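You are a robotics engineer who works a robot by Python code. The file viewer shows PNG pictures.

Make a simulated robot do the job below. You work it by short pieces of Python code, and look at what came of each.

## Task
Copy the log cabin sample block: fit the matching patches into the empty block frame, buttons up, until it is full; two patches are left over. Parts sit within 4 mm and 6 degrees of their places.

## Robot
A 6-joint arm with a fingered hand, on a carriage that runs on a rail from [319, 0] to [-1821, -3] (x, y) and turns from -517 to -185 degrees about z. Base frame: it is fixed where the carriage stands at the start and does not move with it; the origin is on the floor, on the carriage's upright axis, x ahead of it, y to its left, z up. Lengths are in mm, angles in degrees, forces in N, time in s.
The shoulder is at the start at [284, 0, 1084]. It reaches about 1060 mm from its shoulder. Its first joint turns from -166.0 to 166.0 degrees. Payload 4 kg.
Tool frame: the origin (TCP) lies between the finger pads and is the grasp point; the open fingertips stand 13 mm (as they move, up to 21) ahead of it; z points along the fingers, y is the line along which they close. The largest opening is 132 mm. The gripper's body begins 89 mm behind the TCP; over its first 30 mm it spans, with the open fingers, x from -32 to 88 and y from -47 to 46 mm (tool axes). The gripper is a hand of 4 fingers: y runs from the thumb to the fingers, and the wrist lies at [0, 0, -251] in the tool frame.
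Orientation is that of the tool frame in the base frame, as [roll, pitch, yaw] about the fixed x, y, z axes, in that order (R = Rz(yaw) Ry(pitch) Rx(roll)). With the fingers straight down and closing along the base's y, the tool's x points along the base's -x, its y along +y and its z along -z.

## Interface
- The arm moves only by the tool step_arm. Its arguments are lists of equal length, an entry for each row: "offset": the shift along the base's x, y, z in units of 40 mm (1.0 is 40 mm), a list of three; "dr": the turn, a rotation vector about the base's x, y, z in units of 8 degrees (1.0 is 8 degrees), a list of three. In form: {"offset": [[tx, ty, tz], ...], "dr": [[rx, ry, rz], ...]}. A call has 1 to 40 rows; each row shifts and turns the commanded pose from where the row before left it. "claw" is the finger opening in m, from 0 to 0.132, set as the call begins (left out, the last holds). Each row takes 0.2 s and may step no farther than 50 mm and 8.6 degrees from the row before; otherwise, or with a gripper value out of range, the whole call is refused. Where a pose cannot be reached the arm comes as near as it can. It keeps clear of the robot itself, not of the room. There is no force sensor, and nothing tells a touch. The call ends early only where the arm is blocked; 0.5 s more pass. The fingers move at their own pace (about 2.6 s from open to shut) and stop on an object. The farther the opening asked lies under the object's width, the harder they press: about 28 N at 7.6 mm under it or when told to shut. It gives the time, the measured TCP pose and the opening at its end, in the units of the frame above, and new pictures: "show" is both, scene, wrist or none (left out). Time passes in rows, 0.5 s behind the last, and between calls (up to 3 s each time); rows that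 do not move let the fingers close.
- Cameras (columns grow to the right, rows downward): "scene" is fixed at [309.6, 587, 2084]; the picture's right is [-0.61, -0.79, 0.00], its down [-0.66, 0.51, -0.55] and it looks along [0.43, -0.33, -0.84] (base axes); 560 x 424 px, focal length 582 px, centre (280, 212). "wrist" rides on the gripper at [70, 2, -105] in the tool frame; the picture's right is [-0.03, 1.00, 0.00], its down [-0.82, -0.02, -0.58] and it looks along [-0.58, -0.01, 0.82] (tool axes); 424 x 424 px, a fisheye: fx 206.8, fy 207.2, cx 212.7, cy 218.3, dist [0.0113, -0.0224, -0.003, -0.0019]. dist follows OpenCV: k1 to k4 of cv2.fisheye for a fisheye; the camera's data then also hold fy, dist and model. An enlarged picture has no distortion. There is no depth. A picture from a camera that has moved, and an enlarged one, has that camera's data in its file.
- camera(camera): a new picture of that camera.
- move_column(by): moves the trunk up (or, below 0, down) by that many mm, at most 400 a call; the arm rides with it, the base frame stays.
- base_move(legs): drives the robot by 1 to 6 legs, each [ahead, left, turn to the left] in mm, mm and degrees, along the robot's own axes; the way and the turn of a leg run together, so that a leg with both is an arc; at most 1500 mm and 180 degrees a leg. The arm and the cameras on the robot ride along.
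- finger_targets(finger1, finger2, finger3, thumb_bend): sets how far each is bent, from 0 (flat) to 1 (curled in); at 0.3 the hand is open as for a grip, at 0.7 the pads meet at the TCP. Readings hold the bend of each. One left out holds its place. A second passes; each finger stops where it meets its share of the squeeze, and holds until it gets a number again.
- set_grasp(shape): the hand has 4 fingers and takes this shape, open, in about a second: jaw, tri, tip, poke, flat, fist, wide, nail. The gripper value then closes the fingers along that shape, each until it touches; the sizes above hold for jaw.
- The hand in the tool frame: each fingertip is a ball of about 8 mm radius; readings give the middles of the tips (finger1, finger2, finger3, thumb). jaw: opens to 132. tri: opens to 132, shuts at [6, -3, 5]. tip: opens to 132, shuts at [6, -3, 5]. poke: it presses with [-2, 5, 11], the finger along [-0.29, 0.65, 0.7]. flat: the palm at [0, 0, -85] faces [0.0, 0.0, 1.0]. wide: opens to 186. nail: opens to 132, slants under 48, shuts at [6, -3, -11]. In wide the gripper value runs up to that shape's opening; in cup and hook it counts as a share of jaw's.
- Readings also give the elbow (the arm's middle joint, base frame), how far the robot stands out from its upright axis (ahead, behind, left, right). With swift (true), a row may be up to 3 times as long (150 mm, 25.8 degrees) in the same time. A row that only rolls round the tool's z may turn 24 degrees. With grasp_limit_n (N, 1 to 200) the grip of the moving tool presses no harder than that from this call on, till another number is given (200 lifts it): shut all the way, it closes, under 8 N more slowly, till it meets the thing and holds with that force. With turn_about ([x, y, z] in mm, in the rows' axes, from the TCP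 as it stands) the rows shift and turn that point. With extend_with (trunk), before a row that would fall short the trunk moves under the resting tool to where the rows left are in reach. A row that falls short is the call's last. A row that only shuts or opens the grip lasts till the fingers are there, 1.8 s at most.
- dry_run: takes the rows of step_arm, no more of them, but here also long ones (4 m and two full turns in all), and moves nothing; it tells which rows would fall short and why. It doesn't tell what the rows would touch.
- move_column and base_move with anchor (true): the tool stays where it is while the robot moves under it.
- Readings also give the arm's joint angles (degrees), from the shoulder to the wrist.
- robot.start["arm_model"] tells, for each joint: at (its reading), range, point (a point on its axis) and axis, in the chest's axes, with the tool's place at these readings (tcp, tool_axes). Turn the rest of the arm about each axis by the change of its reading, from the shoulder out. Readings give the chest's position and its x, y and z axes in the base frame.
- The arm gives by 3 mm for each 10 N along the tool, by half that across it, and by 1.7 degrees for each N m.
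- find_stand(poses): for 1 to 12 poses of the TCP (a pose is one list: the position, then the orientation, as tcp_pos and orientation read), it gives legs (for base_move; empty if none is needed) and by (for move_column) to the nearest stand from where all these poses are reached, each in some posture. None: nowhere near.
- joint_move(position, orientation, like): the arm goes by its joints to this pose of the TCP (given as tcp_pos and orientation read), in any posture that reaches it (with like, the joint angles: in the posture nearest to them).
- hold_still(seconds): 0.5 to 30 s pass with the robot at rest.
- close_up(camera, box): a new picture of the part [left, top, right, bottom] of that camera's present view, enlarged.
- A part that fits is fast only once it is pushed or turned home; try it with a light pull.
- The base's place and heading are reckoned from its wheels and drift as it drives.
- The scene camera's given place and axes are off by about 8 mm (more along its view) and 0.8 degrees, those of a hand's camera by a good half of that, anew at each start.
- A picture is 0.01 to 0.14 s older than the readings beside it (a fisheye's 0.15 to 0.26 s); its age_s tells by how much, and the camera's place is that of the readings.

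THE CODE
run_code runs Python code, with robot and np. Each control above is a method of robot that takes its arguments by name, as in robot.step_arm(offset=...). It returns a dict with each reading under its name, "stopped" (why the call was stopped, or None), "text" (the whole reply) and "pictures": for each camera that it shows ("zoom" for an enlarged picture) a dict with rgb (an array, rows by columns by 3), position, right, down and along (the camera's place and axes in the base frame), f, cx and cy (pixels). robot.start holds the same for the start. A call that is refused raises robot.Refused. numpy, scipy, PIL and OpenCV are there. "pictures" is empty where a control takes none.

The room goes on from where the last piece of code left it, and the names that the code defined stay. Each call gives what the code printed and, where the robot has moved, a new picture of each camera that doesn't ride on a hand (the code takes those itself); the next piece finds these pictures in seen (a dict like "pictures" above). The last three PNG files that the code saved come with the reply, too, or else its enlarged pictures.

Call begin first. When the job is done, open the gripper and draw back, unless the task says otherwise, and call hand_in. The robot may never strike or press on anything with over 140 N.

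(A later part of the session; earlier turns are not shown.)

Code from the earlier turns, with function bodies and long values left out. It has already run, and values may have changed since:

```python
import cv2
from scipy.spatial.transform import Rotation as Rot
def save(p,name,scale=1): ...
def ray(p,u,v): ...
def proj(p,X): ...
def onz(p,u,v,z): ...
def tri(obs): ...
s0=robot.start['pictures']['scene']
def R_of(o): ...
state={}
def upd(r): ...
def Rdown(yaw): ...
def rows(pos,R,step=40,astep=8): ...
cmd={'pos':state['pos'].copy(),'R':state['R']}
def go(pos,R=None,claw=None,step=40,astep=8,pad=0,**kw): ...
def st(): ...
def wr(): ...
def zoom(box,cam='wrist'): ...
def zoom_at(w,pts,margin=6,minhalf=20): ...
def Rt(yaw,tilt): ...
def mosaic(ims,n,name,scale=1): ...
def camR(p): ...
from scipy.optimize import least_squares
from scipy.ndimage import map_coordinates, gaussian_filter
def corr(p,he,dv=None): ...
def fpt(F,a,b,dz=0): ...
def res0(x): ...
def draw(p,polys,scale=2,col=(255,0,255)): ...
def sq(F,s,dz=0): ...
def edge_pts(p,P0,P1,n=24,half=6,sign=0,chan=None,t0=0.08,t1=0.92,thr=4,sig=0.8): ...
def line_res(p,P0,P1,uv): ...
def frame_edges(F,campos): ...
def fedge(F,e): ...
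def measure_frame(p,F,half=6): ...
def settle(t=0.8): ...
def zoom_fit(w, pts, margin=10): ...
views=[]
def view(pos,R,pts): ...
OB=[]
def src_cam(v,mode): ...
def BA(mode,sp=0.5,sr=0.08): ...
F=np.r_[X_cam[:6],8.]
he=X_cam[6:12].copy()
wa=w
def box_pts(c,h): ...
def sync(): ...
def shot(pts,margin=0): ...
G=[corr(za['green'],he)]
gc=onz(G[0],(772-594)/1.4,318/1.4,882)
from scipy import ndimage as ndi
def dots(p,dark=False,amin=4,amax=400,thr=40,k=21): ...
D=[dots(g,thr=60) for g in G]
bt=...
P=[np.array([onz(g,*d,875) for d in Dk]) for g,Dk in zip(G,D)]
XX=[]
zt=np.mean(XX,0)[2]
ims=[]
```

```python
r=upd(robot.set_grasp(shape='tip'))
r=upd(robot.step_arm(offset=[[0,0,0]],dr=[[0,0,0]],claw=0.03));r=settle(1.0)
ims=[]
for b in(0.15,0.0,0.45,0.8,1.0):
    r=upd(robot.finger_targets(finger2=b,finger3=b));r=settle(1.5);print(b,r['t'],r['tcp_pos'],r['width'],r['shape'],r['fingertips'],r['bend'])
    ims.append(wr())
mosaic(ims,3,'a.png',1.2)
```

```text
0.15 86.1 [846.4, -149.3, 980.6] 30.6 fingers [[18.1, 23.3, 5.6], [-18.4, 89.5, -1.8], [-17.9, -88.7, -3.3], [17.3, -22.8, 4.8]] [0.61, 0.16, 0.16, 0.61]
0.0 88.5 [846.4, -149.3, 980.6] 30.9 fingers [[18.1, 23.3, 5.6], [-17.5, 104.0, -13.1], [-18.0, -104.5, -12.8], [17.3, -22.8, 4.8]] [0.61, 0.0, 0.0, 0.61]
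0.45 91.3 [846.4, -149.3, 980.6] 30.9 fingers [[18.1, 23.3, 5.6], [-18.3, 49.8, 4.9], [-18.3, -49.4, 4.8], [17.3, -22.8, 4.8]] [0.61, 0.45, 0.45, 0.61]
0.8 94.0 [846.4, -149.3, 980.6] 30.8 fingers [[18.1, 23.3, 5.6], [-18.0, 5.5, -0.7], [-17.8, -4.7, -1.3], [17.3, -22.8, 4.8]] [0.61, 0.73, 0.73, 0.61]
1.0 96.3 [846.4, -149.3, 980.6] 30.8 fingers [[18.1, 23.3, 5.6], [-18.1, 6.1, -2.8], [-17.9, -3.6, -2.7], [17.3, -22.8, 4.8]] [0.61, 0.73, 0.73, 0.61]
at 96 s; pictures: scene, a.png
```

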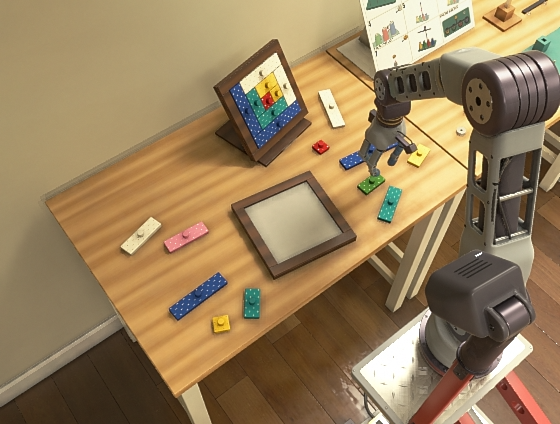

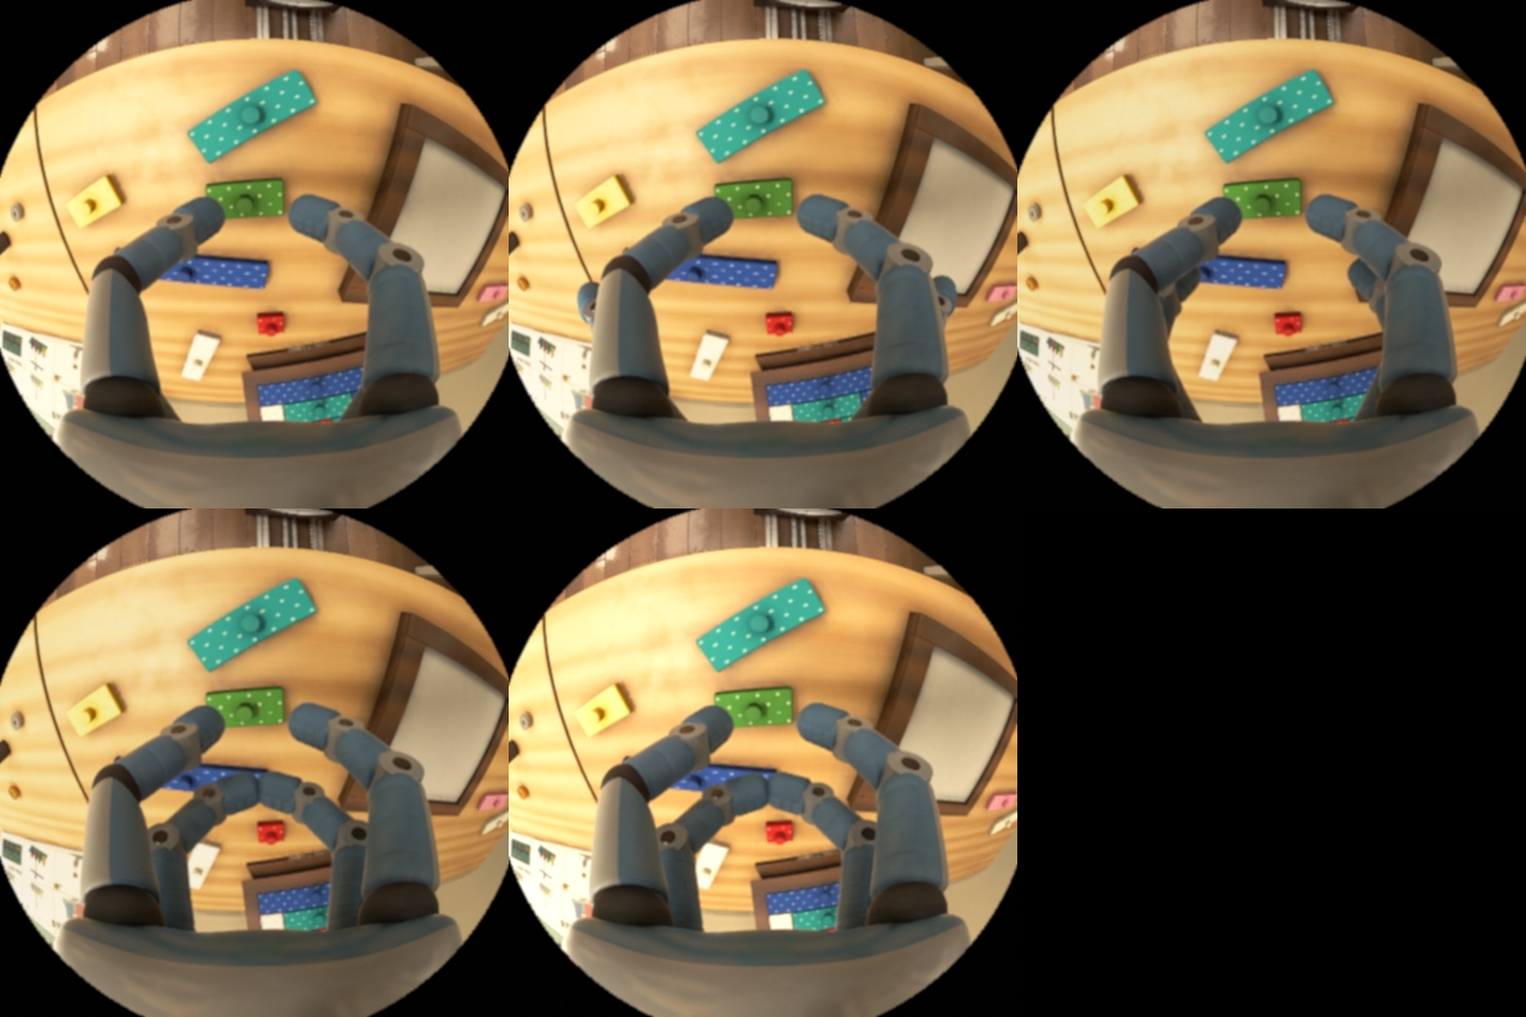

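```python
r=upd(robot.finger_targets(finger1=0.3,thumb_bend=0.3,finger2=0.3,finger3=0.3));r=settle(1.0)
NU=dict(red=1,yel1=1,yel2=2,teal2=2,green=2,teal3=3,white3=3,pink=3,blue4=4,white4=4,blue5=5)
DARK={'yel1','yel2','white3','white4'}
def lattice(n,s=9.0):
    L=[]
    for i in range(4*n):
        for j in range(4):
            u=(i-(4*n-1)/2)*s;v=(j-1.5)*s
            if (i+j)%2==PAR and np.hypot(u,v)>9: L.append((u,v,0))
    return np.array(L)
def pR(q): # q: x,y,z,yaw(long axis),[roll about long axis,pitch]
    R=Rot.from_euler('z',q[3],degrees=True)
    if len(q)>4: R=R*Rot.from_rotvec([q[4],q[5],0],degrees=True)
    return R
def ppts(q,L): return np.array(q[:3])+pR(q).apply(L)
def ortho(p,c,yaw,hx,hy,res=0.25,z=None,R=None):
    xs=np.arange(-hx,hx+1e-6,res);ys=np.arange(-hy,hy+1e-6,res)
    X,Y=np.meshgrid(xs,-ys)
    if R is None: R=Rot.from_euler('z',yaw,degrees=True)
    Pw=np.array(c,float)+R.apply(np.stack([X.ravel(),Y.ravel(),0*X.ravel()],1))
    uv=proj(p,Pw).astype(np.float32).reshape(*X.shape,2)
    im=cv2.remap(p['rgb'],uv[...,0],uv[...,1],cv2.INTER_CUBIC)
    H,W=p['rgb'].shape[:2]
    ok=(uv[...,0]>1)&(uv[...,1]>1)&(uv[...,0]<W-2)&(uv[...,1]<H-2)
    return im,Pw.reshape(*X.shape,3),ok
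def find_dots(p,q,n,dark,m=12,thr=None):
    res=0.2
    im,Pw,ok=ortho(p,q[:3],q[3],18*n+m,18+m,res,R=pR(q))
    g=im.astype(float); g=(g[...,1]+g[...,2])/2 if not dark else -(g[...,0]+g[...,1])/2
    if dark: sc=gaussian_filter(-g,10)/200+0.05
    else: sc=1
    d=(gaussian_filter(g,3.5)-gaussian_filter(g,8))/sc
    gs=gaussian_filter(g,4)
    gy,gx=np.gradient(gs);gyy,gxy=np.gradient(gy);gxx=np.gradient(gx,axis=1)
    tr=gxx+gyy;det=gxx*gyy-gxy**2
    mx=(d==ndi.maximum_filter(d,15))&(d>(thr or (3.5 if dark else 12)))&ndi.binary_erosion(ok,iterations=12)&(det>0.17*tr**2)
    out=[]
    for y,x in zip(*np.nonzero(mx)):
        if min(y,x)<2 or y>d.shape[0]-3 or x>d.shape[1]-3: continue
        ox=0.5*(d[y,x-1]-d[y,x+1])/(d[y,x-1]-2*d[y,x]+d[y,x+1]);oy=0.5*(d[y-1,x]-d[y+1,x])/(d[y-1,x]-2*d[y,x]+d[y+1,x])
        out.append(Pw[y,x]+ox*(Pw[y,x+1]-Pw[y,x])+oy*(Pw[y+1,x]-Pw[y,x]))
    return np.array(out).reshape(-1,3)
def match(p,name,q0,rng=5,arng=6,tol=1.3):
    n=NU[name];L=lattice(n);q0=np.array(q0,float)
    Dw=find_dots(p,q0,n,name in DARK,m=rng+4+int(18*n*np.radians(arng)))
    if len(Dw)<2: return None
    loc=pR(q0).inv().apply(Dw-q0[:3])[:,:2]
    best=(-1,)
    for a in np.arange(-arng,arng+.01,1.0 if n>2 else 2.0):
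        Lr=Rot.from_euler('z',a,degrees=True).apply(L)[:,:2]
        T=(loc[:,None]-Lr[None]).reshape(-1,2);T=T[np.linalg.norm(T,axis=1)<rng]
        for t in T:
            dd=np.linalg.norm(loc[:,None]-(Lr+t)[None],axis=2).min(0)
            sc=np.exp(-(dd/tol)**2).sum()
            if sc>best[0]: best=(sc,a,t)
    if best[0]<0: return None
    Lr=Rot.from_euler('z',best[1],degrees=True).apply(L)[:,:2]+best[2]
    for it in range(3):
        dd=np.linalg.norm(loc[:,None]-Lr[None],axis=2);j=dd.argmin(0);k=dd.min(0)<(2.0 if it==0 else 1.2)
        if k.sum()<3: break
        M,_=cv2.estimateAffinePartial2D(L[k,:2].astype(np.float32),loc[j[k]].astype(np.float32),method=cv2.LMEDS)
        if M is None: break
        Lr=L[:,:2]@M[:,:2].T+M[:,2]
    return L[k],proj(p,Dw[j[k]])
def fit_patch(obs,q0,fixz=False,tilt=False):
    """obs: list of (p,L,uv)"""
    q0=np.array(q0,float)
    if tilt and len(q0)==4: q0=np.r_[q0,0,0]
    free=[0,1,3]+([] if fixz else [2])+([4,5] if tilt else [])
    def mk(x): q=q0.copy();q[free]=x;return q
    f=lambda x:np.concatenate([(proj(p,ppts(mk(x),L))-uv).ravel() for p,L,uv in obs])
    s=least_squares(f,q0[free],loss='soft_l1',f_scale=0.4)
    return mk(s.x),float(np.sqrt(np.mean(s.fun**2)))
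def rect(q,n,gap=1.5,dz=0):
    a=18*n-gap/2;b=18-gap/2
    return ppts(q,np.array([[-a,-b,dz],[a,-b,dz],[a,b,dz],[-a,b,dz]]))
def circ(q,r,dz): t=np.linspace(0,2*np.pi,24);return ppts(q,np.stack([r*np.cos(t),r*np.sin(t),0*t+dz],1))
for PAR in(0,1):
  for g in G:
    q0=[860.5,-157.5,874,92.7];m=match(g,'green',q0,rng=4)
    if m is not None and len(m[0])>3: print(PAR,len(m[0]),fit_patch([(g,*m)],q0),fit_patch([(g,*m)],q0,tilt=True))
```

```text
1 14 (array([ 860.289, -157.213,  871.071,   92.737]), 0.18593604598260424) (array([ 860.189, -157.203,  871.402,   92.728,    1.093,   -0.036]), 0.11586360946033158)
1 13 (array([ 861.345, -157.676,  872.115,   92.635]), 0.20476139753471673) (array([ 861.208, -157.668,  872.301,   92.679,    0.493,   -0.125]), 0.13587575510857358)
1 14 (array([ 861.808, -156.891,  873.343,   92.767]), 0.2423053286824869) (array([ 861.748, -157.152,  872.564,   92.827,   -0.223,    0.759]), 0.18324204034533367)
1 13 (array([ 860.826, -158.698,  872.832,   92.713]), 0.24750472272813986) (array([ 860.862, -159.464,  871.846,   92.694,    0.028,    0.482]), 0.1468819173171608)
at 99 s; pictures: scene
```

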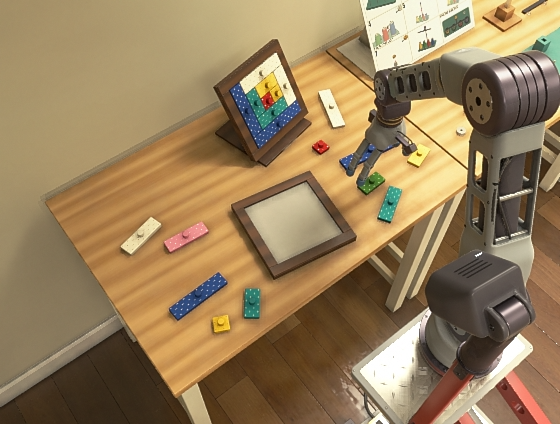

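```python
PAR=1
# scene correction from frame corners + green
S=sq(F,F[4]); pts=[(S[0],(356,237)),(S[1],(274,277)),(S[2],(232,205)),(S[3],(310,171)),(np.array([861,-157.5,883]),(372.8,181))]
s=least_squares(lambda x:np.r_[np.concatenate([proj(corr(s0,x),X)-uv for X,uv in pts])/0.7,x[:3]/8,x[3:]/0.8],np.zeros(6));hs=s.x;print(hs,s.fun[:10])
sc=corr(s0,hs)
ends=dict(yel2=((414,164.5),(425,146)),green=((361.5,189),(382,175)),teal3=((384.5,219.5),(396,188)),blue5=((341.5,164.5),(398,138.5)),red=((315,150),(326,142)),white4=((338,125),(324.5,91)),white3=((125.5,250),(156,220.5)),pink=((166.5,246.5),(205,226.5)),blue4=((173,313),(223.5,276.5)),yel1=((212.5,324),(229,322.5)),teal2=((251.5,317.5),(252.5,289)))
Q={}
for n,(a,b) in ends.items():
    A,B=onz(sc,*a,873),onz(sc,*b,873);c=(A+B)/2;d=B-A
    Q[n]=np.array([c[0],c[1],873,np.degrees(np.arctan2(d[1],d[0]))%180]);print(n,Q[n],np.linalg.norm(d))
im=draw(sc,[rect(Q[n],NU[n]) for n in Q]+[sq(F,F[4])],3);save(im[200:1100,300:1400],'a.png')
wc=corr(wa,he)
save(draw(wc,[rect(Q[n],NU[n]) for n in Q],2.5),'b.png')
print('stand base',[onz(sc,*a,873) for a in[(266,165.5),(310.5,123),(215.5,133)]],[onz(wc,u/2,v/2,873) for u,v in[(416,548),(598,513)]])
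print('board',tri([(sc,308,111.5),(wc,407/2,575/2)]))
```

```text
[  2.837  -0.23  -10.835   0.346   0.395  -0.323] [ 1.856  0.706 -0.321  0.065 -1.085 -0.304  0.586 -0.007 -1.003 -0.514]
yel2 [ 850.923 -323.397  873.     111.52 ] 74.48531494402036
green [ 862.916 -160.255  873.      90.744] 73.28105699365149
teal3 [ 784.28  -151.549  873.     120.193] 104.68313791252973
blue5 [ 941.385 -226.671  873.      81.966] 184.7488817000652
red [1036.984 -131.759  873.      94.768] 41.99166942346767
white4 [1127.382 -246.647  873.     156.035] 135.19949511665783
white3 [1086.583  397.762  873.     105.451] 105.42521570892254
pink [1016.715  312.866  873.      85.172] 105.58657111936546
blue4 [867.925 373.568 873.     92.609] 142.36731808992394
yel1 [779.145 373.48  873.     58.057] 36.69694419452179
teal2 [776.27  289.408 873.    141.954] 70.38658224097335
stand base [array([1073.146,   26.259,  873.   ]), array([1117.797, -162.841,  873.   ]), array([1247.856,   68.776,  873.   ])] [array([1109.294, -164.484,  873.   ]), array([1068.504,   20.914,  873.   ])]
board (array([1147.218, -176.693,  882.372]), [2.099257319980798, 2.099257319980501])
at 99 s; pictures: a.png, b.png
```

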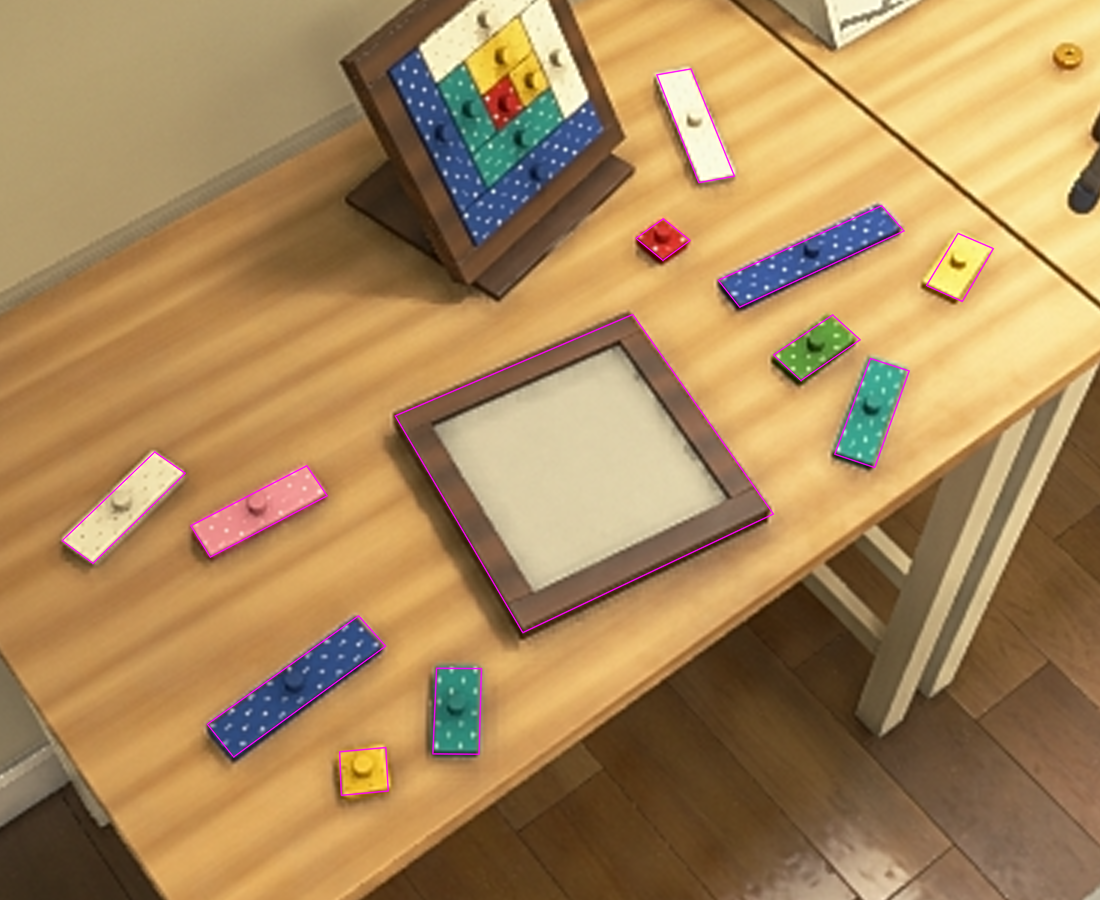

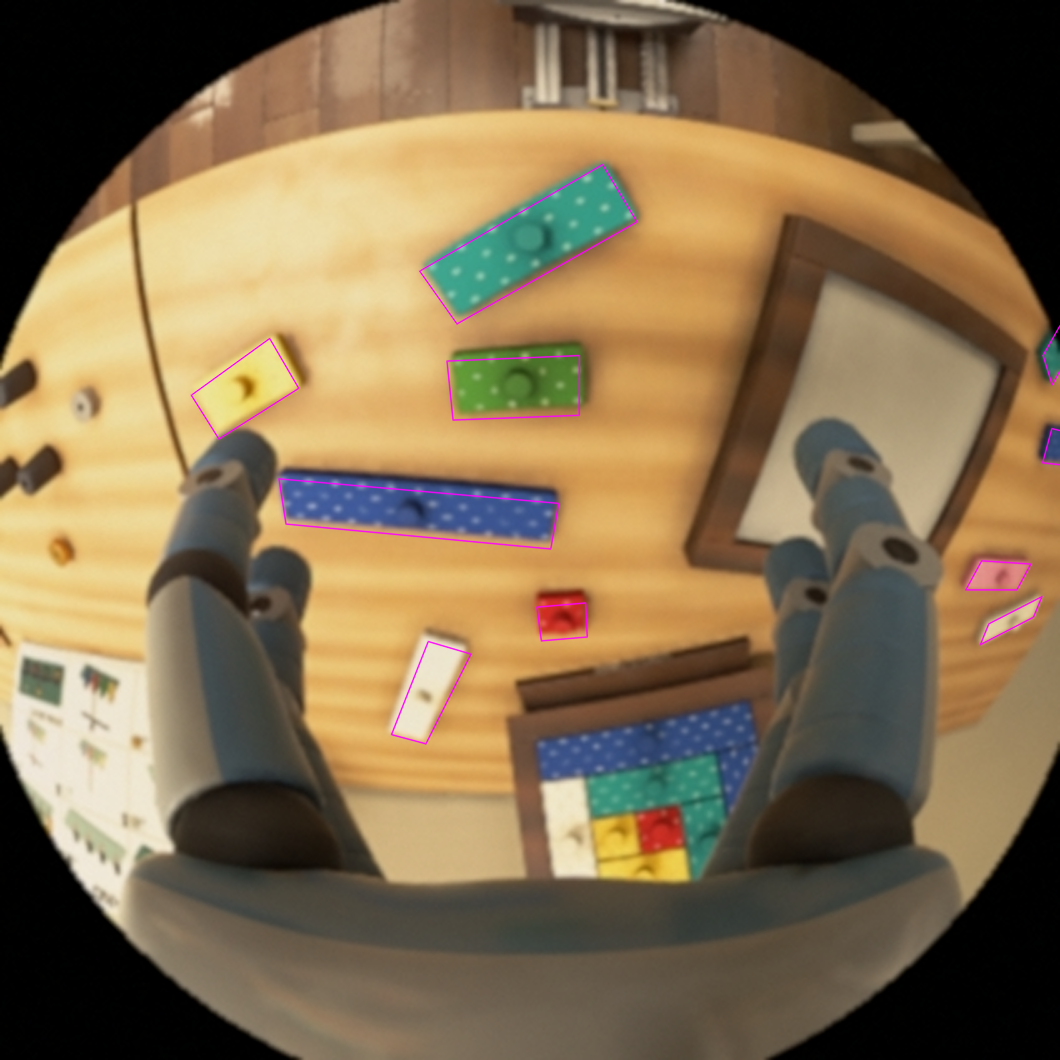

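```python
def rawshot(w,pts,margin=2): return zoom_at(corr(w,he),pts,margin=margin,minhalf=36)
cal=[]
def calview(names=('teal3','green','blue5')):
    r=settle(); w=wr(); d=dict(r=r,w=w,obs={},cpos=cmd['pos'].copy(),cR=cmd['R'])
    for n in names:
        z=rawshot(w,rect(Q[n],NU[n],gap=-8)); m=match(corr(z,he),n,Q[n],rng=7,arng=4)
        if m is not None and len(m[0])>=6: d['obs'][n]=(z,*m)
    cal.append(d); print(r['tcp_pos'],{n:len(o[1]) for n,o in d['obs'].items()})
    return d
sync();go((850,-170,1000),Rdown(0));d=calview()
for n,(z,L,uv) in d['obs'].items(): Q[n],e=fit_patch([(corr(z,he),L,uv)],Q[n]);print(n,Q[n],e)
for pos,R in [((890,-180,1000),Rt(0,20)),((850,-170,950),Rt(0,0)),((800,-170,1060),Rt(0,0)),((860,-170,1000),Rt(70,0)),((860,-140,1000),Rt(70,20)),((860,-180,1000),Rt(-45,0)),((860,-160,1000),Rt(-90,0)),((860,-200,990),Rt(-90,22)),((860,-170,1000),Rt(-135,0)),((880,-180,1000),Rt(-180,0)),((830,-180,1000),Rt(-180,20)),((860,-180,950),Rt(-180,0)),((860,-180,1000),Rt(-90,-15)),((850,-170,980),Rt(0,0))]:
    sync();go(pos,R);calview()
```

```text
[850.9, -169.9, 998.3] {'teal3': 22, 'green': 14, 'blue5': 37}
teal3 [ 782.633 -149.345  872.485  119.588] 0.13858784617969327
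green [ 860.555 -156.768  872.16    92.762] 0.2520311007969135
blue5 [ 939.144 -226.102  872.882   82.384] 0.13169371207558095
[888.4, -180.4, 1000.5] {'teal3': 22, 'green': 14, 'blue5': 36}
[849.9, -169.9, 951.3] {'teal3': 22, 'green': 14, 'blue5': 29}
[798.8, -168.0, 1059.1] {'teal3': 22, 'green': 14, 'blue5': 37}
[856.5, -169.7, 1006.9] {'teal3': 22, 'green': 14, 'blue5': 38}
[859.5, -140.2, 1000.5] {'teal3': 22, 'green': 14, 'blue5': 38}
[860.2, -181.0, 1000.1] {'teal3': 22, 'green': 14, 'blue5': 38}
[861.1, -160.6, 999.9] {'teal3': 22, 'green': 14, 'blue5': 38}
[858.5, -200.0, 989.9] {'teal3': 22, 'green': 14, 'blue5': 38}
[860.7, -168.7, 998.8] {'teal3': 22, 'green': 14, 'blue5': 35}
[879.1, -180.1, 1001.3] {'teal3': 22, 'green': 14, 'blue5': 38}
[829.6, -179.9, 1000.7] {'teal3': 22, 'green': 14, 'blue5': 38}
[859.8, -181.0, 949.8] {'teal3': 22, 'green': 14, 'blue5': 38}
[860.8, -178.2, 998.3] {'teal3': 22, 'green': 14, 'blue5': 37}
[849.4, -172.1, 981.6] {'teal3': 22, 'green': 14, 'blue5': 37}
at 135 s; pictures: scene, 252_zoom.png, 253_zoom.png, 254_zoom.png
```

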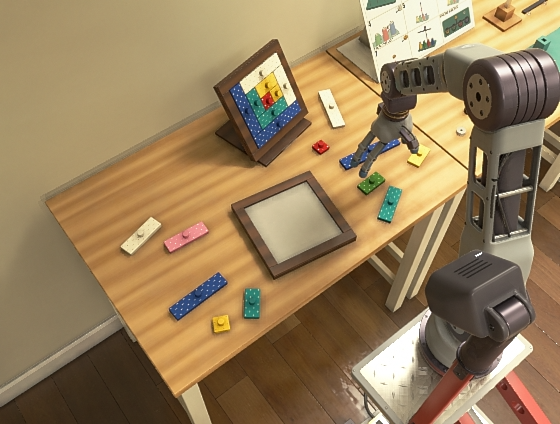

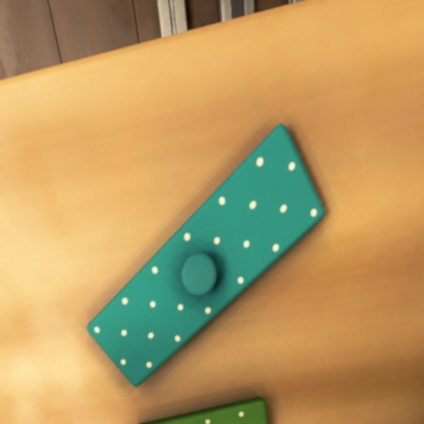

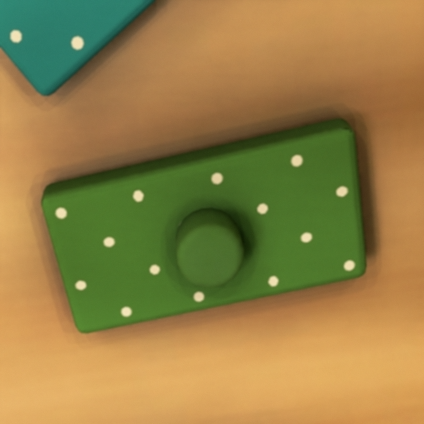

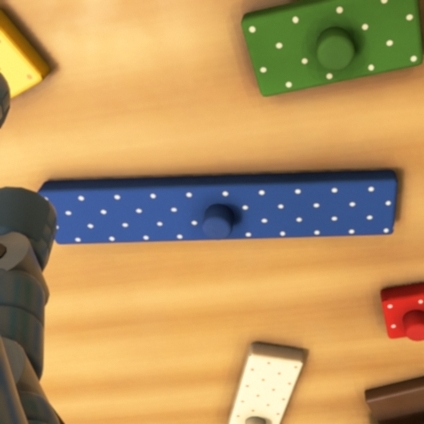

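```python
n0=len(cal)
steps=[(0,0,-20),(0,0,-10),(1,0,0),(1,0,0),(-1,0,0),(0,1,0),(0,-1,0),(0,-0.5,0),(0,0,-10),(0,0,10),(0,0,0)]
for d in steps:
    go(cmd['pos']+d);calview(('teal3','green'))
names=['teal3','green','blue5']
def BA2(cal,sp=0.6,sr=0.08):
    n=len(cal)
    def f(x):
        h=x[:6];zz=x[6];out=[h[:3]/3,h[3:]/0.5]
        for i,d in enumerate(cal):
            dv=x[16+6*i:22+6*i];out+=[dv[:3]/sp,dv[3:]/sr]
            for k,nm in enumerate(names):
                if nm in d['obs']:
                    z,L,uv=d['obs'][nm];q=x[7+3*k:10+3*k]
                    out.append((proj(corr(z,h,dv),ppts([q[0],q[1],zz,q[2]],L))-uv).ravel()/0.3)
        return np.concatenate(out)
    x0=np.r_[he,873,np.concatenate([Q[k][[0,1,3]] for k in names]),np.zeros(6*n)]
    s=least_squares(f,x0,loss='soft_l1');cov=np.linalg.inv(s.jac.T@s.jac)
    print(s.cost,len(s.fun),np.median(np.abs(s.fun)),s.x[:16],'\n',np.sqrt(np.diag(cov))[:16]);return s.x
X2=BA2(cal);print(X2[16:].reshape(-1,6))
```

```text
[849.1, -170.6, 961.0] {'teal3': 22, 'green': 14}
[848.6, -170.9, 951.0] {'teal3': 22, 'green': 14}
[850.7, -171.7, 951.1] {'teal3': 22, 'green': 14}
[850.8, -171.2, 950.7] {'teal3': 22, 'green': 14}
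[851.0, -171.7, 951.6] {'teal3': 22, 'green': 14}
[851.4, -169.2, 950.0] {'teal3': 22, 'green': 14}
[851.5, -169.1, 951.4] {'teal3': 22, 'green': 14}
[850.7, -170.2, 952.1] {'teal3': 22, 'green': 14}
[851.0, -169.1, 940.6] {'green': 14}
[852.0, -171.2, 951.0] {'green': 14}
[852.0, -171.2, 951.0] {'green': 14}
657.0401119074705 3006 0.5042837168688645 [  -2.624   -0.754    0.353   -0.38     0.498   -0.193  872.252  783.093 -150.466  119.977  860.91  -157.415   93.149  940.45  -226.177   82.761] 
 [0.257 0.603 0.956 0.028 0.083 0.128 1.11  0.232 0.28  0.15  0.228 0.201 0.151 0.272 0.297 0.15 ]
[[ 0.116 -0.362  0.427  0.021 -0.071  0.031]
 [ 0.33  -0.621  0.741  0.044  0.031  0.095]
 [ 0.077  1.065 -0.071  0.043 -0.064  0.078]
 [ 0.038 -0.804  0.651  0.095  0.034  0.005]
 [ 0.935 -0.757 -0.889 -0.003  0.033  0.066]
 [ 0.016 -0.201  0.293  0.014  0.06   0.087]
 [ 0.515 -0.595  0.465  0.091  0.03   0.073]
 [-0.062  0.283  0.312  0.1    0.019 -0.096]
 [-0.35  -0.583 -1.131  0.136  0.039  0.105]
 [ 0.79   0.228 -0.39   0.127  0.083 -0.033]
 [-1.458  0.035  0.07  -0.012  0.083 -0.043]
 [ 0.579  1.737 -0.105  0.093 -0.031 -0.009]
 [-0.763 -0.283 -0.783 -0.102  0.036 -0.022]
 [ 0.303 -0.31   0.48   0.172  0.002 -0.021]
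 [-0.526  0.53  -0.627  0.121  0.051  0.104]
 [-0.842 -0.111  0.297 -0.027  0.033 -0.025]
 [ 0.622  0.52   0.67   0.017 -0.045 -0.043]
 [-0.103  0.76   0.196  0.003  0.005 -0.106]
 [ 0.313 -0.117 -0.23  -0.029 -0.001 -0.043]
 [ 0.679 -0.525 -1.108 -0.054 -0.107 -0.07 ]
 [-0.296  0.665 -1.333  0.005 -0.007 -0.055]
 [-0.947  0.786 -0.449 -0.001  0.04   0.033]
 [-0.768  0.542  0.062  0.003 -0.029 -0.038]
 [-0.074  0.61   0.037  0.017 -0.057  0.002]
 [-0.032 -0.461  0.261 -0.037 -0.07   0.013]
 [-0.027 -0.463  0.266 -0.037 -0.07   0.013]]
at 149 s; pictures: scene, 305_zoom.png, 309_zoom.png, 310_zoom.png
```

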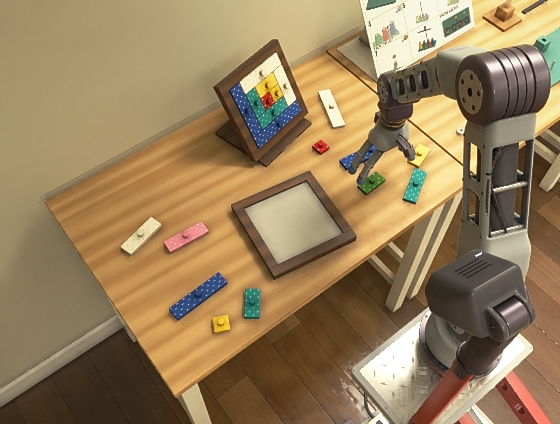

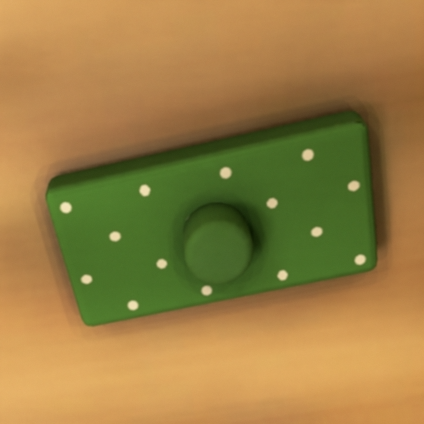

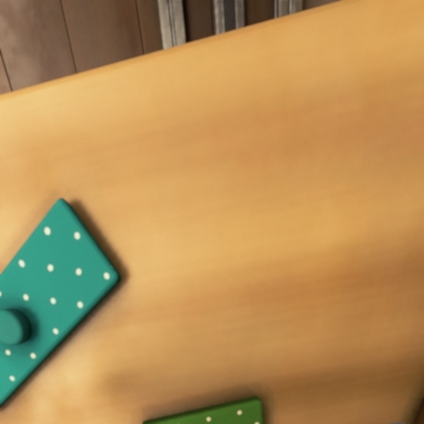

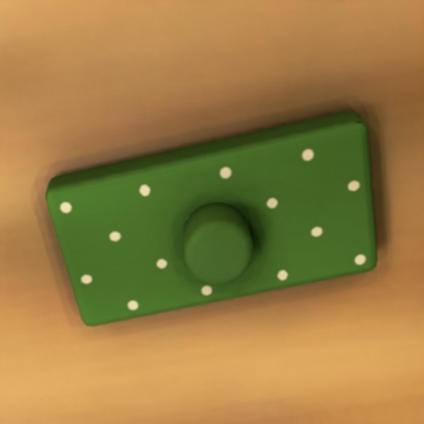

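```python
for d in cal: print(d['r']['t'],d['r']['tcp_pos'],d['r']['orientation'],d['r']['joint angles'])
print(state['r']['text'])
mosaic([d['w'] for d in cal[-4:]],2,'a.png',1.5)
save(zoom([320,110,480,240],'scene'),'b.png',1.5)
```

```text
100.0 [850.9, -169.9, 998.3] [-179.9, -0.1, 180.0] [21.6, 16.7, 0.0, 116.7, 0.0, 46.6, -111.6]
101.8 [888.4, -180.4, 1000.5] [-179.8, -19.8, 179.9] [18.1, 30.9, 0.0, 95.4, -6.5, 72.6, -105.0]
103.6 [849.9, -169.9, 951.3] [-180.0, 0.0, 180.0] [21.6, 21.1, 0.0, 119.2, 0.0, 39.9, -111.6]
105.4 [798.8, -168.0, 1059.1] [179.9, -0.2, 179.9] [24.0, 6.4, 0.0, 119.9, 0.0, 53.8, -114.0]
108.3 [856.5, -169.7, 1006.9] [179.9, -0.6, -118.1] [21.1, 16.6, 0.0, 115.3, -0.8, 48.2, -172.4]
110.2 [859.5, -140.2, 1000.5] [-177.0, -20.3, -118.7] [7.0, 19.0, 0.0, 115.7, -25.3, 52.9, -142.1]
114.4 [860.2, -181.0, 1000.1] [-180.0, -0.7, 126.8] [22.6, 18.2, 0.0, 114.1, 0.5, 48.4, -59.7]
116.9 [861.1, -160.6, 999.9] [-180.0, -0.6, 81.7] [20.4, 17.2, 0.0, 115.8, 0.8, 47.2, -12.7]
118.8 [858.5, -200.0, 989.9] [-176.5, -22.2, 81.2] [34.2, 26.1, 0.0, 106.5, 20.9, 62.1, -38.3]
121.4 [860.7, -168.7, 998.8] [179.9, -0.4, 37.0] [21.2, 17.4, 0.0, 115.5, 0.4, 46.8, 31.5]
123.7 [879.1, -180.1, 1001.3] [-180.0, -0.3, -8.0] [21.5, 19.5, 0.0, 111.7, 0.1, 48.4, 76.3]
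125.5 [829.6, -179.9, 1000.7] [-177.0, -20.2, -8.9] [29.3, 7.5, 0.0, 132.8, 25.2, 23.6, 47.3]
127.3 [859.8, -181.0, 949.8] [180.0, -0.6, -8.3] [22.6, 22.1, 0.0, 117.8, 0.0, 39.6, 75.7]
131.0 [860.8, -178.2, 998.3] [177.9, 14.5, 81.4] [14.7, 16.4, 0.0, 118.6, -21.0, 43.1, 8.7]
134.7 [849.4, -172.1, 981.6] [-179.9, -0.6, 171.7] [21.7, 18.4, 0.0, 117.5, -0.3, 44.6, -103.2]
136.0 [849.1, -170.6, 961.0] [-179.9, -0.6, 171.7] [21.7, 20.1, 0.0, 118.5, -0.4, 41.9, -103.1]
137.4 [848.6, -170.9, 951.0] [-179.9, -0.6, 171.7] [21.7, 21.1, 0.0, 119.0, -0.4, 40.4, -103.1]
138.7 [850.7, -171.7, 951.1] [-179.9, -0.6, 171.7] [21.7, 21.2, 0.0, 118.8, -0.4, 40.5, -103.0]
140.0 [850.8, -171.2, 950.7] [-179.9, -0.6, 171.7] [21.5, 21.3, 0.0, 118.7, -0.4, 40.5, -102.9]
141.4 [851.0, -171.7, 951.6] [-179.9, -0.6, 171.7] [21.7, 21.2, 0.0, 118.8, -0.4, 40.5, -103.0]
142.7 [851.4, -169.2, 950.0] [-179.9, -0.6, 171.7] [21.5, 21.2, 0.0, 118.9, -0.4, 40.5, -102.9]
144.0 [851.5, -169.1, 951.4] [-179.9, -0.6, 171.7] [21.5, 21.3, 0.0, 118.7, -0.4, 40.5, -102.9]
145.2 [850.7, -170.2, 952.1] [-179.9, -0.6, 171.6] [21.7, 21.2, 0.0, 118.8, -0.4, 40.5, -103.0]
146.8 [851.0, -169.1, 940.6] [-179.9, -0.6, 171.7] [21.6, 22.3, 0.0, 119.2, -0.4, 39.1, -102.9]
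148.3 [852.0, -171.2, 951.0] [-179.9, -0.6, 171.7] [21.6, 21.4, 0.0, 118.7, -0.4, 40.4, -103.0]
149.3 [852.0, -171.2, 951.0] [-179.9, -0.6, 171.7] [21.6, 21.4, 0.0, 118.7, -0.4, 40.4, -103.0]
t: 149.3
tcp_pos: [852.0, -171.2, 951.0]
orientation: [-179.9, -0.6, 171.7]
width: 132.6
shape: fingers
bend: [0.3, 0.3, 0.3, 0.3]
fingertips: [[18.2, 73.8, 5.4], [-18.9, 74.2, 4.9], [-18.8, -73.9, 5.7], [18.4, -73.8, 5.6]]
joint angles: [21.6, 21.4, 0.0, 118.7, -0.4, 40.4, -103.0]
elbow: [605.6, -71.6, 1463.1]
trunk travel left (down, up): [-400.0, 228.0]
robot x, y, heading: [135.1, 0.8, -0.0]
stands out: [776.0, 2190.0, 248.0, 257.0]
chest position: [424.0, 0.1, 1083.9]
chest axes: [[1.0, 0.0, 0.0], [0.0, 1.0, 0.0], [0.0, 0.0, 1.0]]
at 149 s; pictures: a.png, b.png
```

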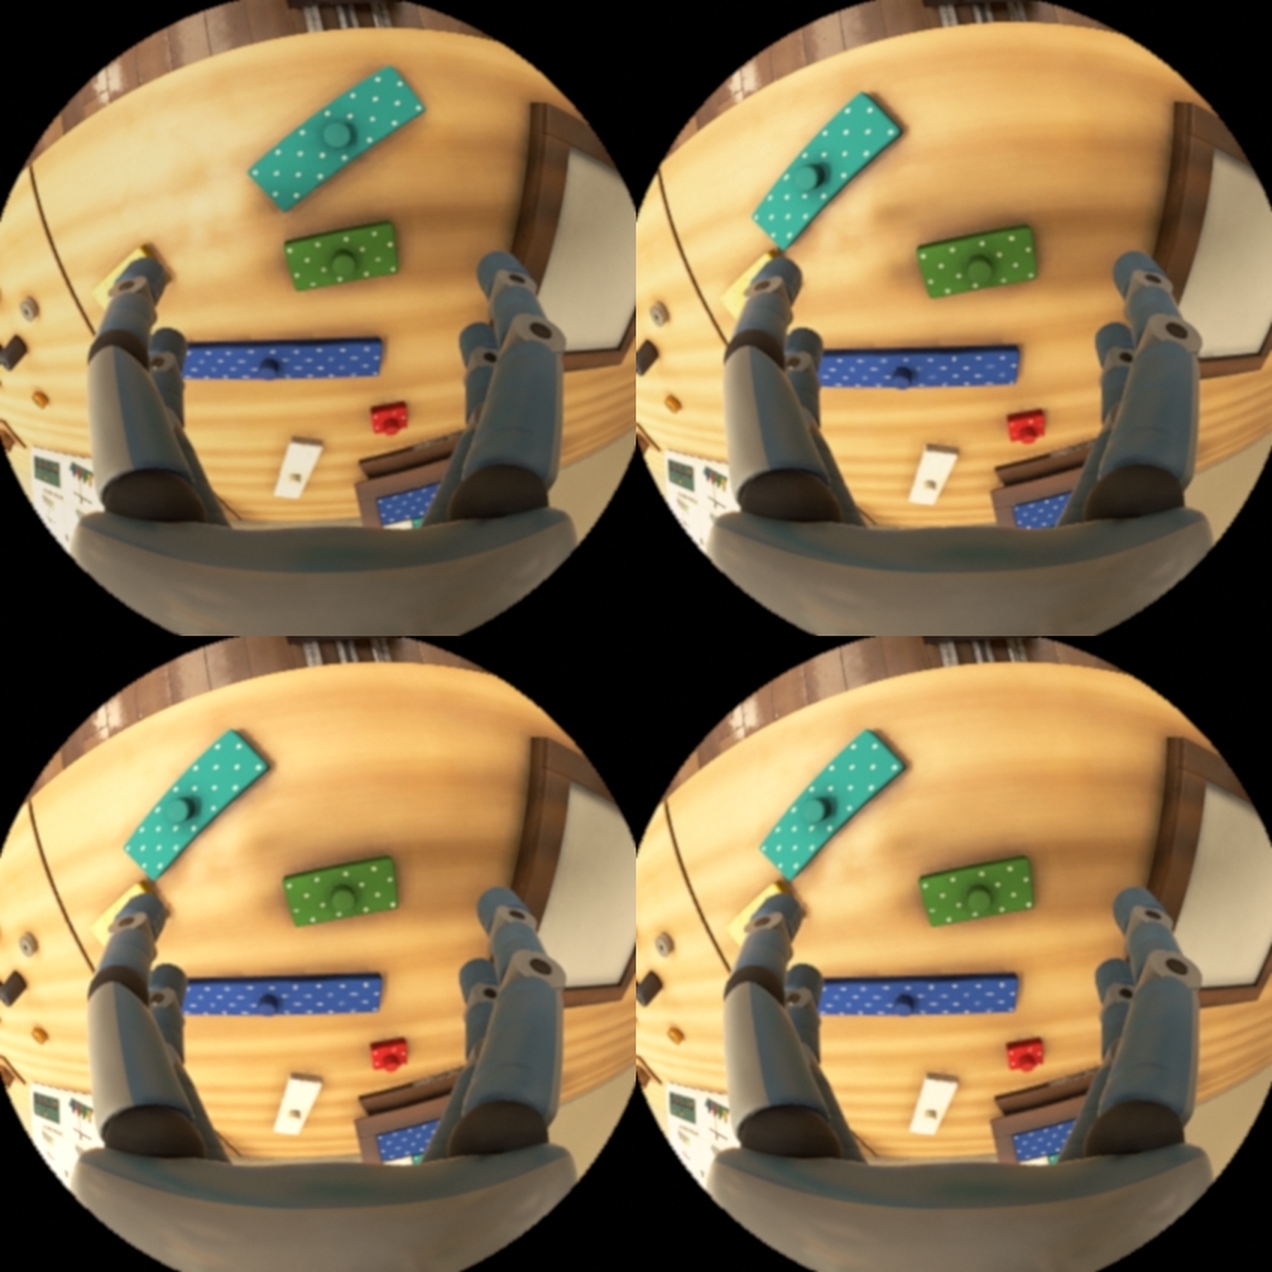

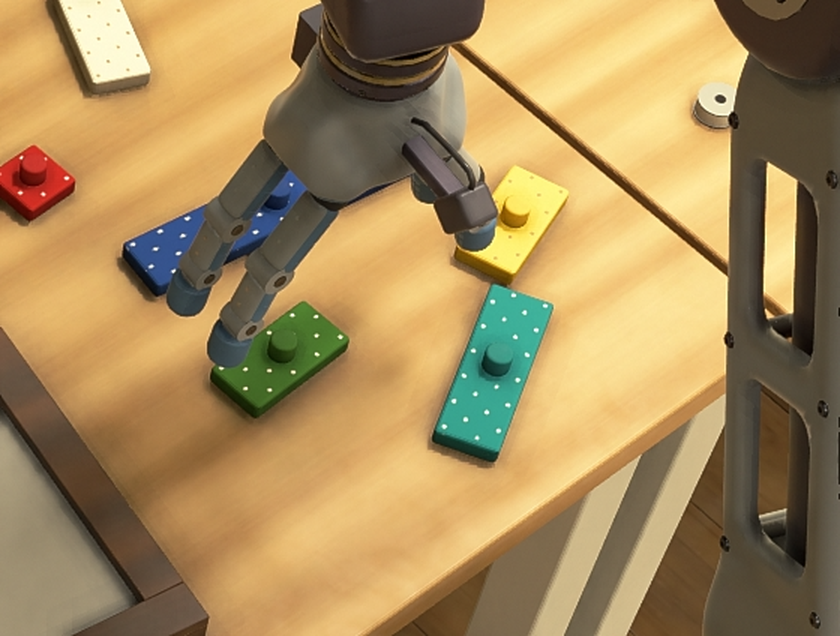

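```python
he=X2[:6].copy();ZP=X2[6]
for k,nm in enumerate(names): Q[nm]=np.array([*X2[7+3*k:9+3*k],ZP,X2[9+3*k]])
prev=None
for i,d in enumerate(cal):
    c=corr(d['w'],he,X2[16+6*i:22+6*i]);R=Rot.from_matrix(camR(c))
    if i>=n0: print('cmd',d['cpos']-cal[i-1]['cpos'],'true',c['position']-prev[0],(R*prev[1].inv()).as_rotvec(degrees=True))
    prev=(c['position'],R)
# camera in the tool frame
T=[];RR=[]
for i,d in enumerate(cal):
    c=corr(d['w'],he,X2[16+6*i:22+6*i]);Rt_=R_of(d['r']['orientation'])
    T.append(Rt_.inv().apply(c['position']-d['r']['tcp_pos']));RR.append(Rt_.inv()*Rot.from_matrix(camR(c)))
T=np.array(T);Rm=Rot.concatenate(RR).mean();Tm=T.mean(0)
print(Tm,T.std(0),np.array([(r*Rm.inv()).as_rotvec(degrees=True) for r in RR]).std(0))
# FK check
am=robot.start['arm_model']
def fk(j):
    p=np.array(am['tcp'],float);R=Rot.identity()
    for k in range(6,-1,-1):
        ax=np.array(am['axis'][k]);
        if not ax.any(): continue
        r=Rot.from_rotvec(ax/np.linalg.norm(ax)*(j[k]-am['at'][k]),degrees=True);pt=np.array(am['point'][k])
        p=pt+r.apply(p-pt);R=r*R
    return p,R*Rot.from_matrix(np.array(am['tool_axes']).T)
E=[]
for i,d in enumerate(cal):
    c=corr(d['w'],he,X2[16+6*i:22+6*i]);p,R=fk(d['r']['joint angles'])
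    E.append(c['position']-R.apply(Tm)-p)
E=np.array(E);print(E.mean(0),E.std(0))
```

```text
cmd [  0.   0. -20.] true [ -0.312   0.16  -19.283] [-0.011 -0.032 -0.051]
cmd [  0.   0. -10.] true [ -0.036   0.229 -10.221] [-0.08  -0.047 -0.013]
cmd [1. 0. 0.] true [ 1.676 -0.059  0.023] [ 0.066  0.09  -0.014]
cmd [1. 0. 0.] true [ 0.713  0.823 -0.026] [-0.014  0.023  0.008]
cmd [-1.  0.  0.] true [-1.13  -0.808  0.12 ] [ 0.012 -0.151  0.033]
cmd [0. 1. 0.] true [ 0.223  1.489 -0.021] [-0.037  0.12  -0.026]
cmd [ 0. -1.  0.] true [ 0.845 -0.777 -0.118] [ 0.045  0.023 -0.003]
cmd [ 0.  -0.5  0. ] true [-0.816 -0.746  0.112] [-0.013 -0.076  0.024]
cmd [  0.   0. -10.] true [  0.491   0.769 -10.424] [-0.008 -0.003  0.006]
cmd [ 0.  0. 10.] true [ 0.241 -0.371  9.622] [-0.025 -0.038 -0.021]
cmd [0. 0. 0.] true [ 0.005 -0.001  0.005] [ 0.    -0.002 -0.   ]
[  70.036   -0.408 -105.006] [0.666 1.101 0.555] [0.065 0.096 0.063]
[ 422.654    0.802 1084.363] [0.323 0.337 0.307]
at 149 s; pictures: none, as the robot has not moved
```

```python
CH=E.mean(0)
dR=[]
for i,d in enumerate(cal):
    c=corr(d['w'],he,X2[16+6*i:22+6*i]);p,R=fk(d['r']['joint angles']);dR.append(R.inv()*Rot.from_matrix(camR(c)))
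Rm=Rot.concatenate(dR).mean();print(np.array([(r*Rm.inv()).as_rotvec(degrees=True) for r in dR]).std(0))
def pose(r=None):
    r=r or state['r'];p,R=fk(r['joint angles']);p=p+CH
    if 'tcp_pos' in r and np.linalg.norm(p-r['tcp_pos'])>3.5: print('FK differs',p,r['tcp_pos'],r.get('chest position'))
    return p,R
def cam(pic,r=None):
    p,R=pose(r);q=dict(pic);Rc=(R*Rm).as_matrix()
    q['position']=p+R.apply(Tm);q['right']=Rc[:,0];q['down']=Rc[:,1];q['along']=Rc[:,2];return q
def sync(): cmd['pos'],cmd['R']=pose()
C=[cam(v['z'],{'joint angles':v['j']}) for v in views]
def f(x):
    Fx=np.r_[x[:6],8];out=[]
    for i in range(len(C)):
        dv=x[6+6*i:12+6*i];q=corr(C[i],np.zeros(6),dv)
        for e,uv in OB[i]: out.append(line_res(q,*fedge(Fx,e),uv)/0.7)
        out+=[dv[:3]/0.35,dv[3:]/0.06]
    return np.concatenate(out)
s=least_squares(f,np.r_[F[:6],np.zeros(60)],loss='soft_l1');print(s.cost,s.x[:6]);print(s.x[6:].reshape(-1,6))
F=np.r_[s.x[:6],10.]
ims=[]
for i in(0,3,6,7,10,13):
    z,L,uv=cal[i]['obs']['green'];c=corr(z,he,X2[16+6*i:22+6*i]);q,e=fit_patch([(c,L,uv)],Q['green'],tilt=True)
    ims.append(draw(c,[rect(q,2),rect(q,2,dz=-10),circ(q,7.5,0),circ(q,7.5,11)],1.5))
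mosaic(ims,3,'a.png')
```

```text
[0.055 0.081 0.064]
67.70776084195022 [887.778  81.823 884.427  -9.217 113.96   90.701]
[[-0.282  0.623 -0.616  0.053  0.105  0.145]
 [ 0.205  0.104  0.161  0.054 -0.036  0.02 ]
 [-0.516  0.024 -0.497  0.04   0.091 -0.001]
 [-0.34   0.01   0.224 -0.048  0.065  0.009]
 [ 0.237 -0.018  0.449 -0.057 -0.027 -0.011]
 [-0.124 -0.17   0.191 -0.032 -0.008 -0.059]
 [ 0.389 -0.219 -0.008 -0.028 -0.04  -0.007]
 [-0.213 -0.165  0.501 -0.047  0.015 -0.114]
 [ 0.309  0.476 -0.274 -0.025 -0.037 -0.002]
 [ 0.221 -0.272 -0.359 -0.04  -0.044 -0.013]]
at 149 s; pictures: a.png
```

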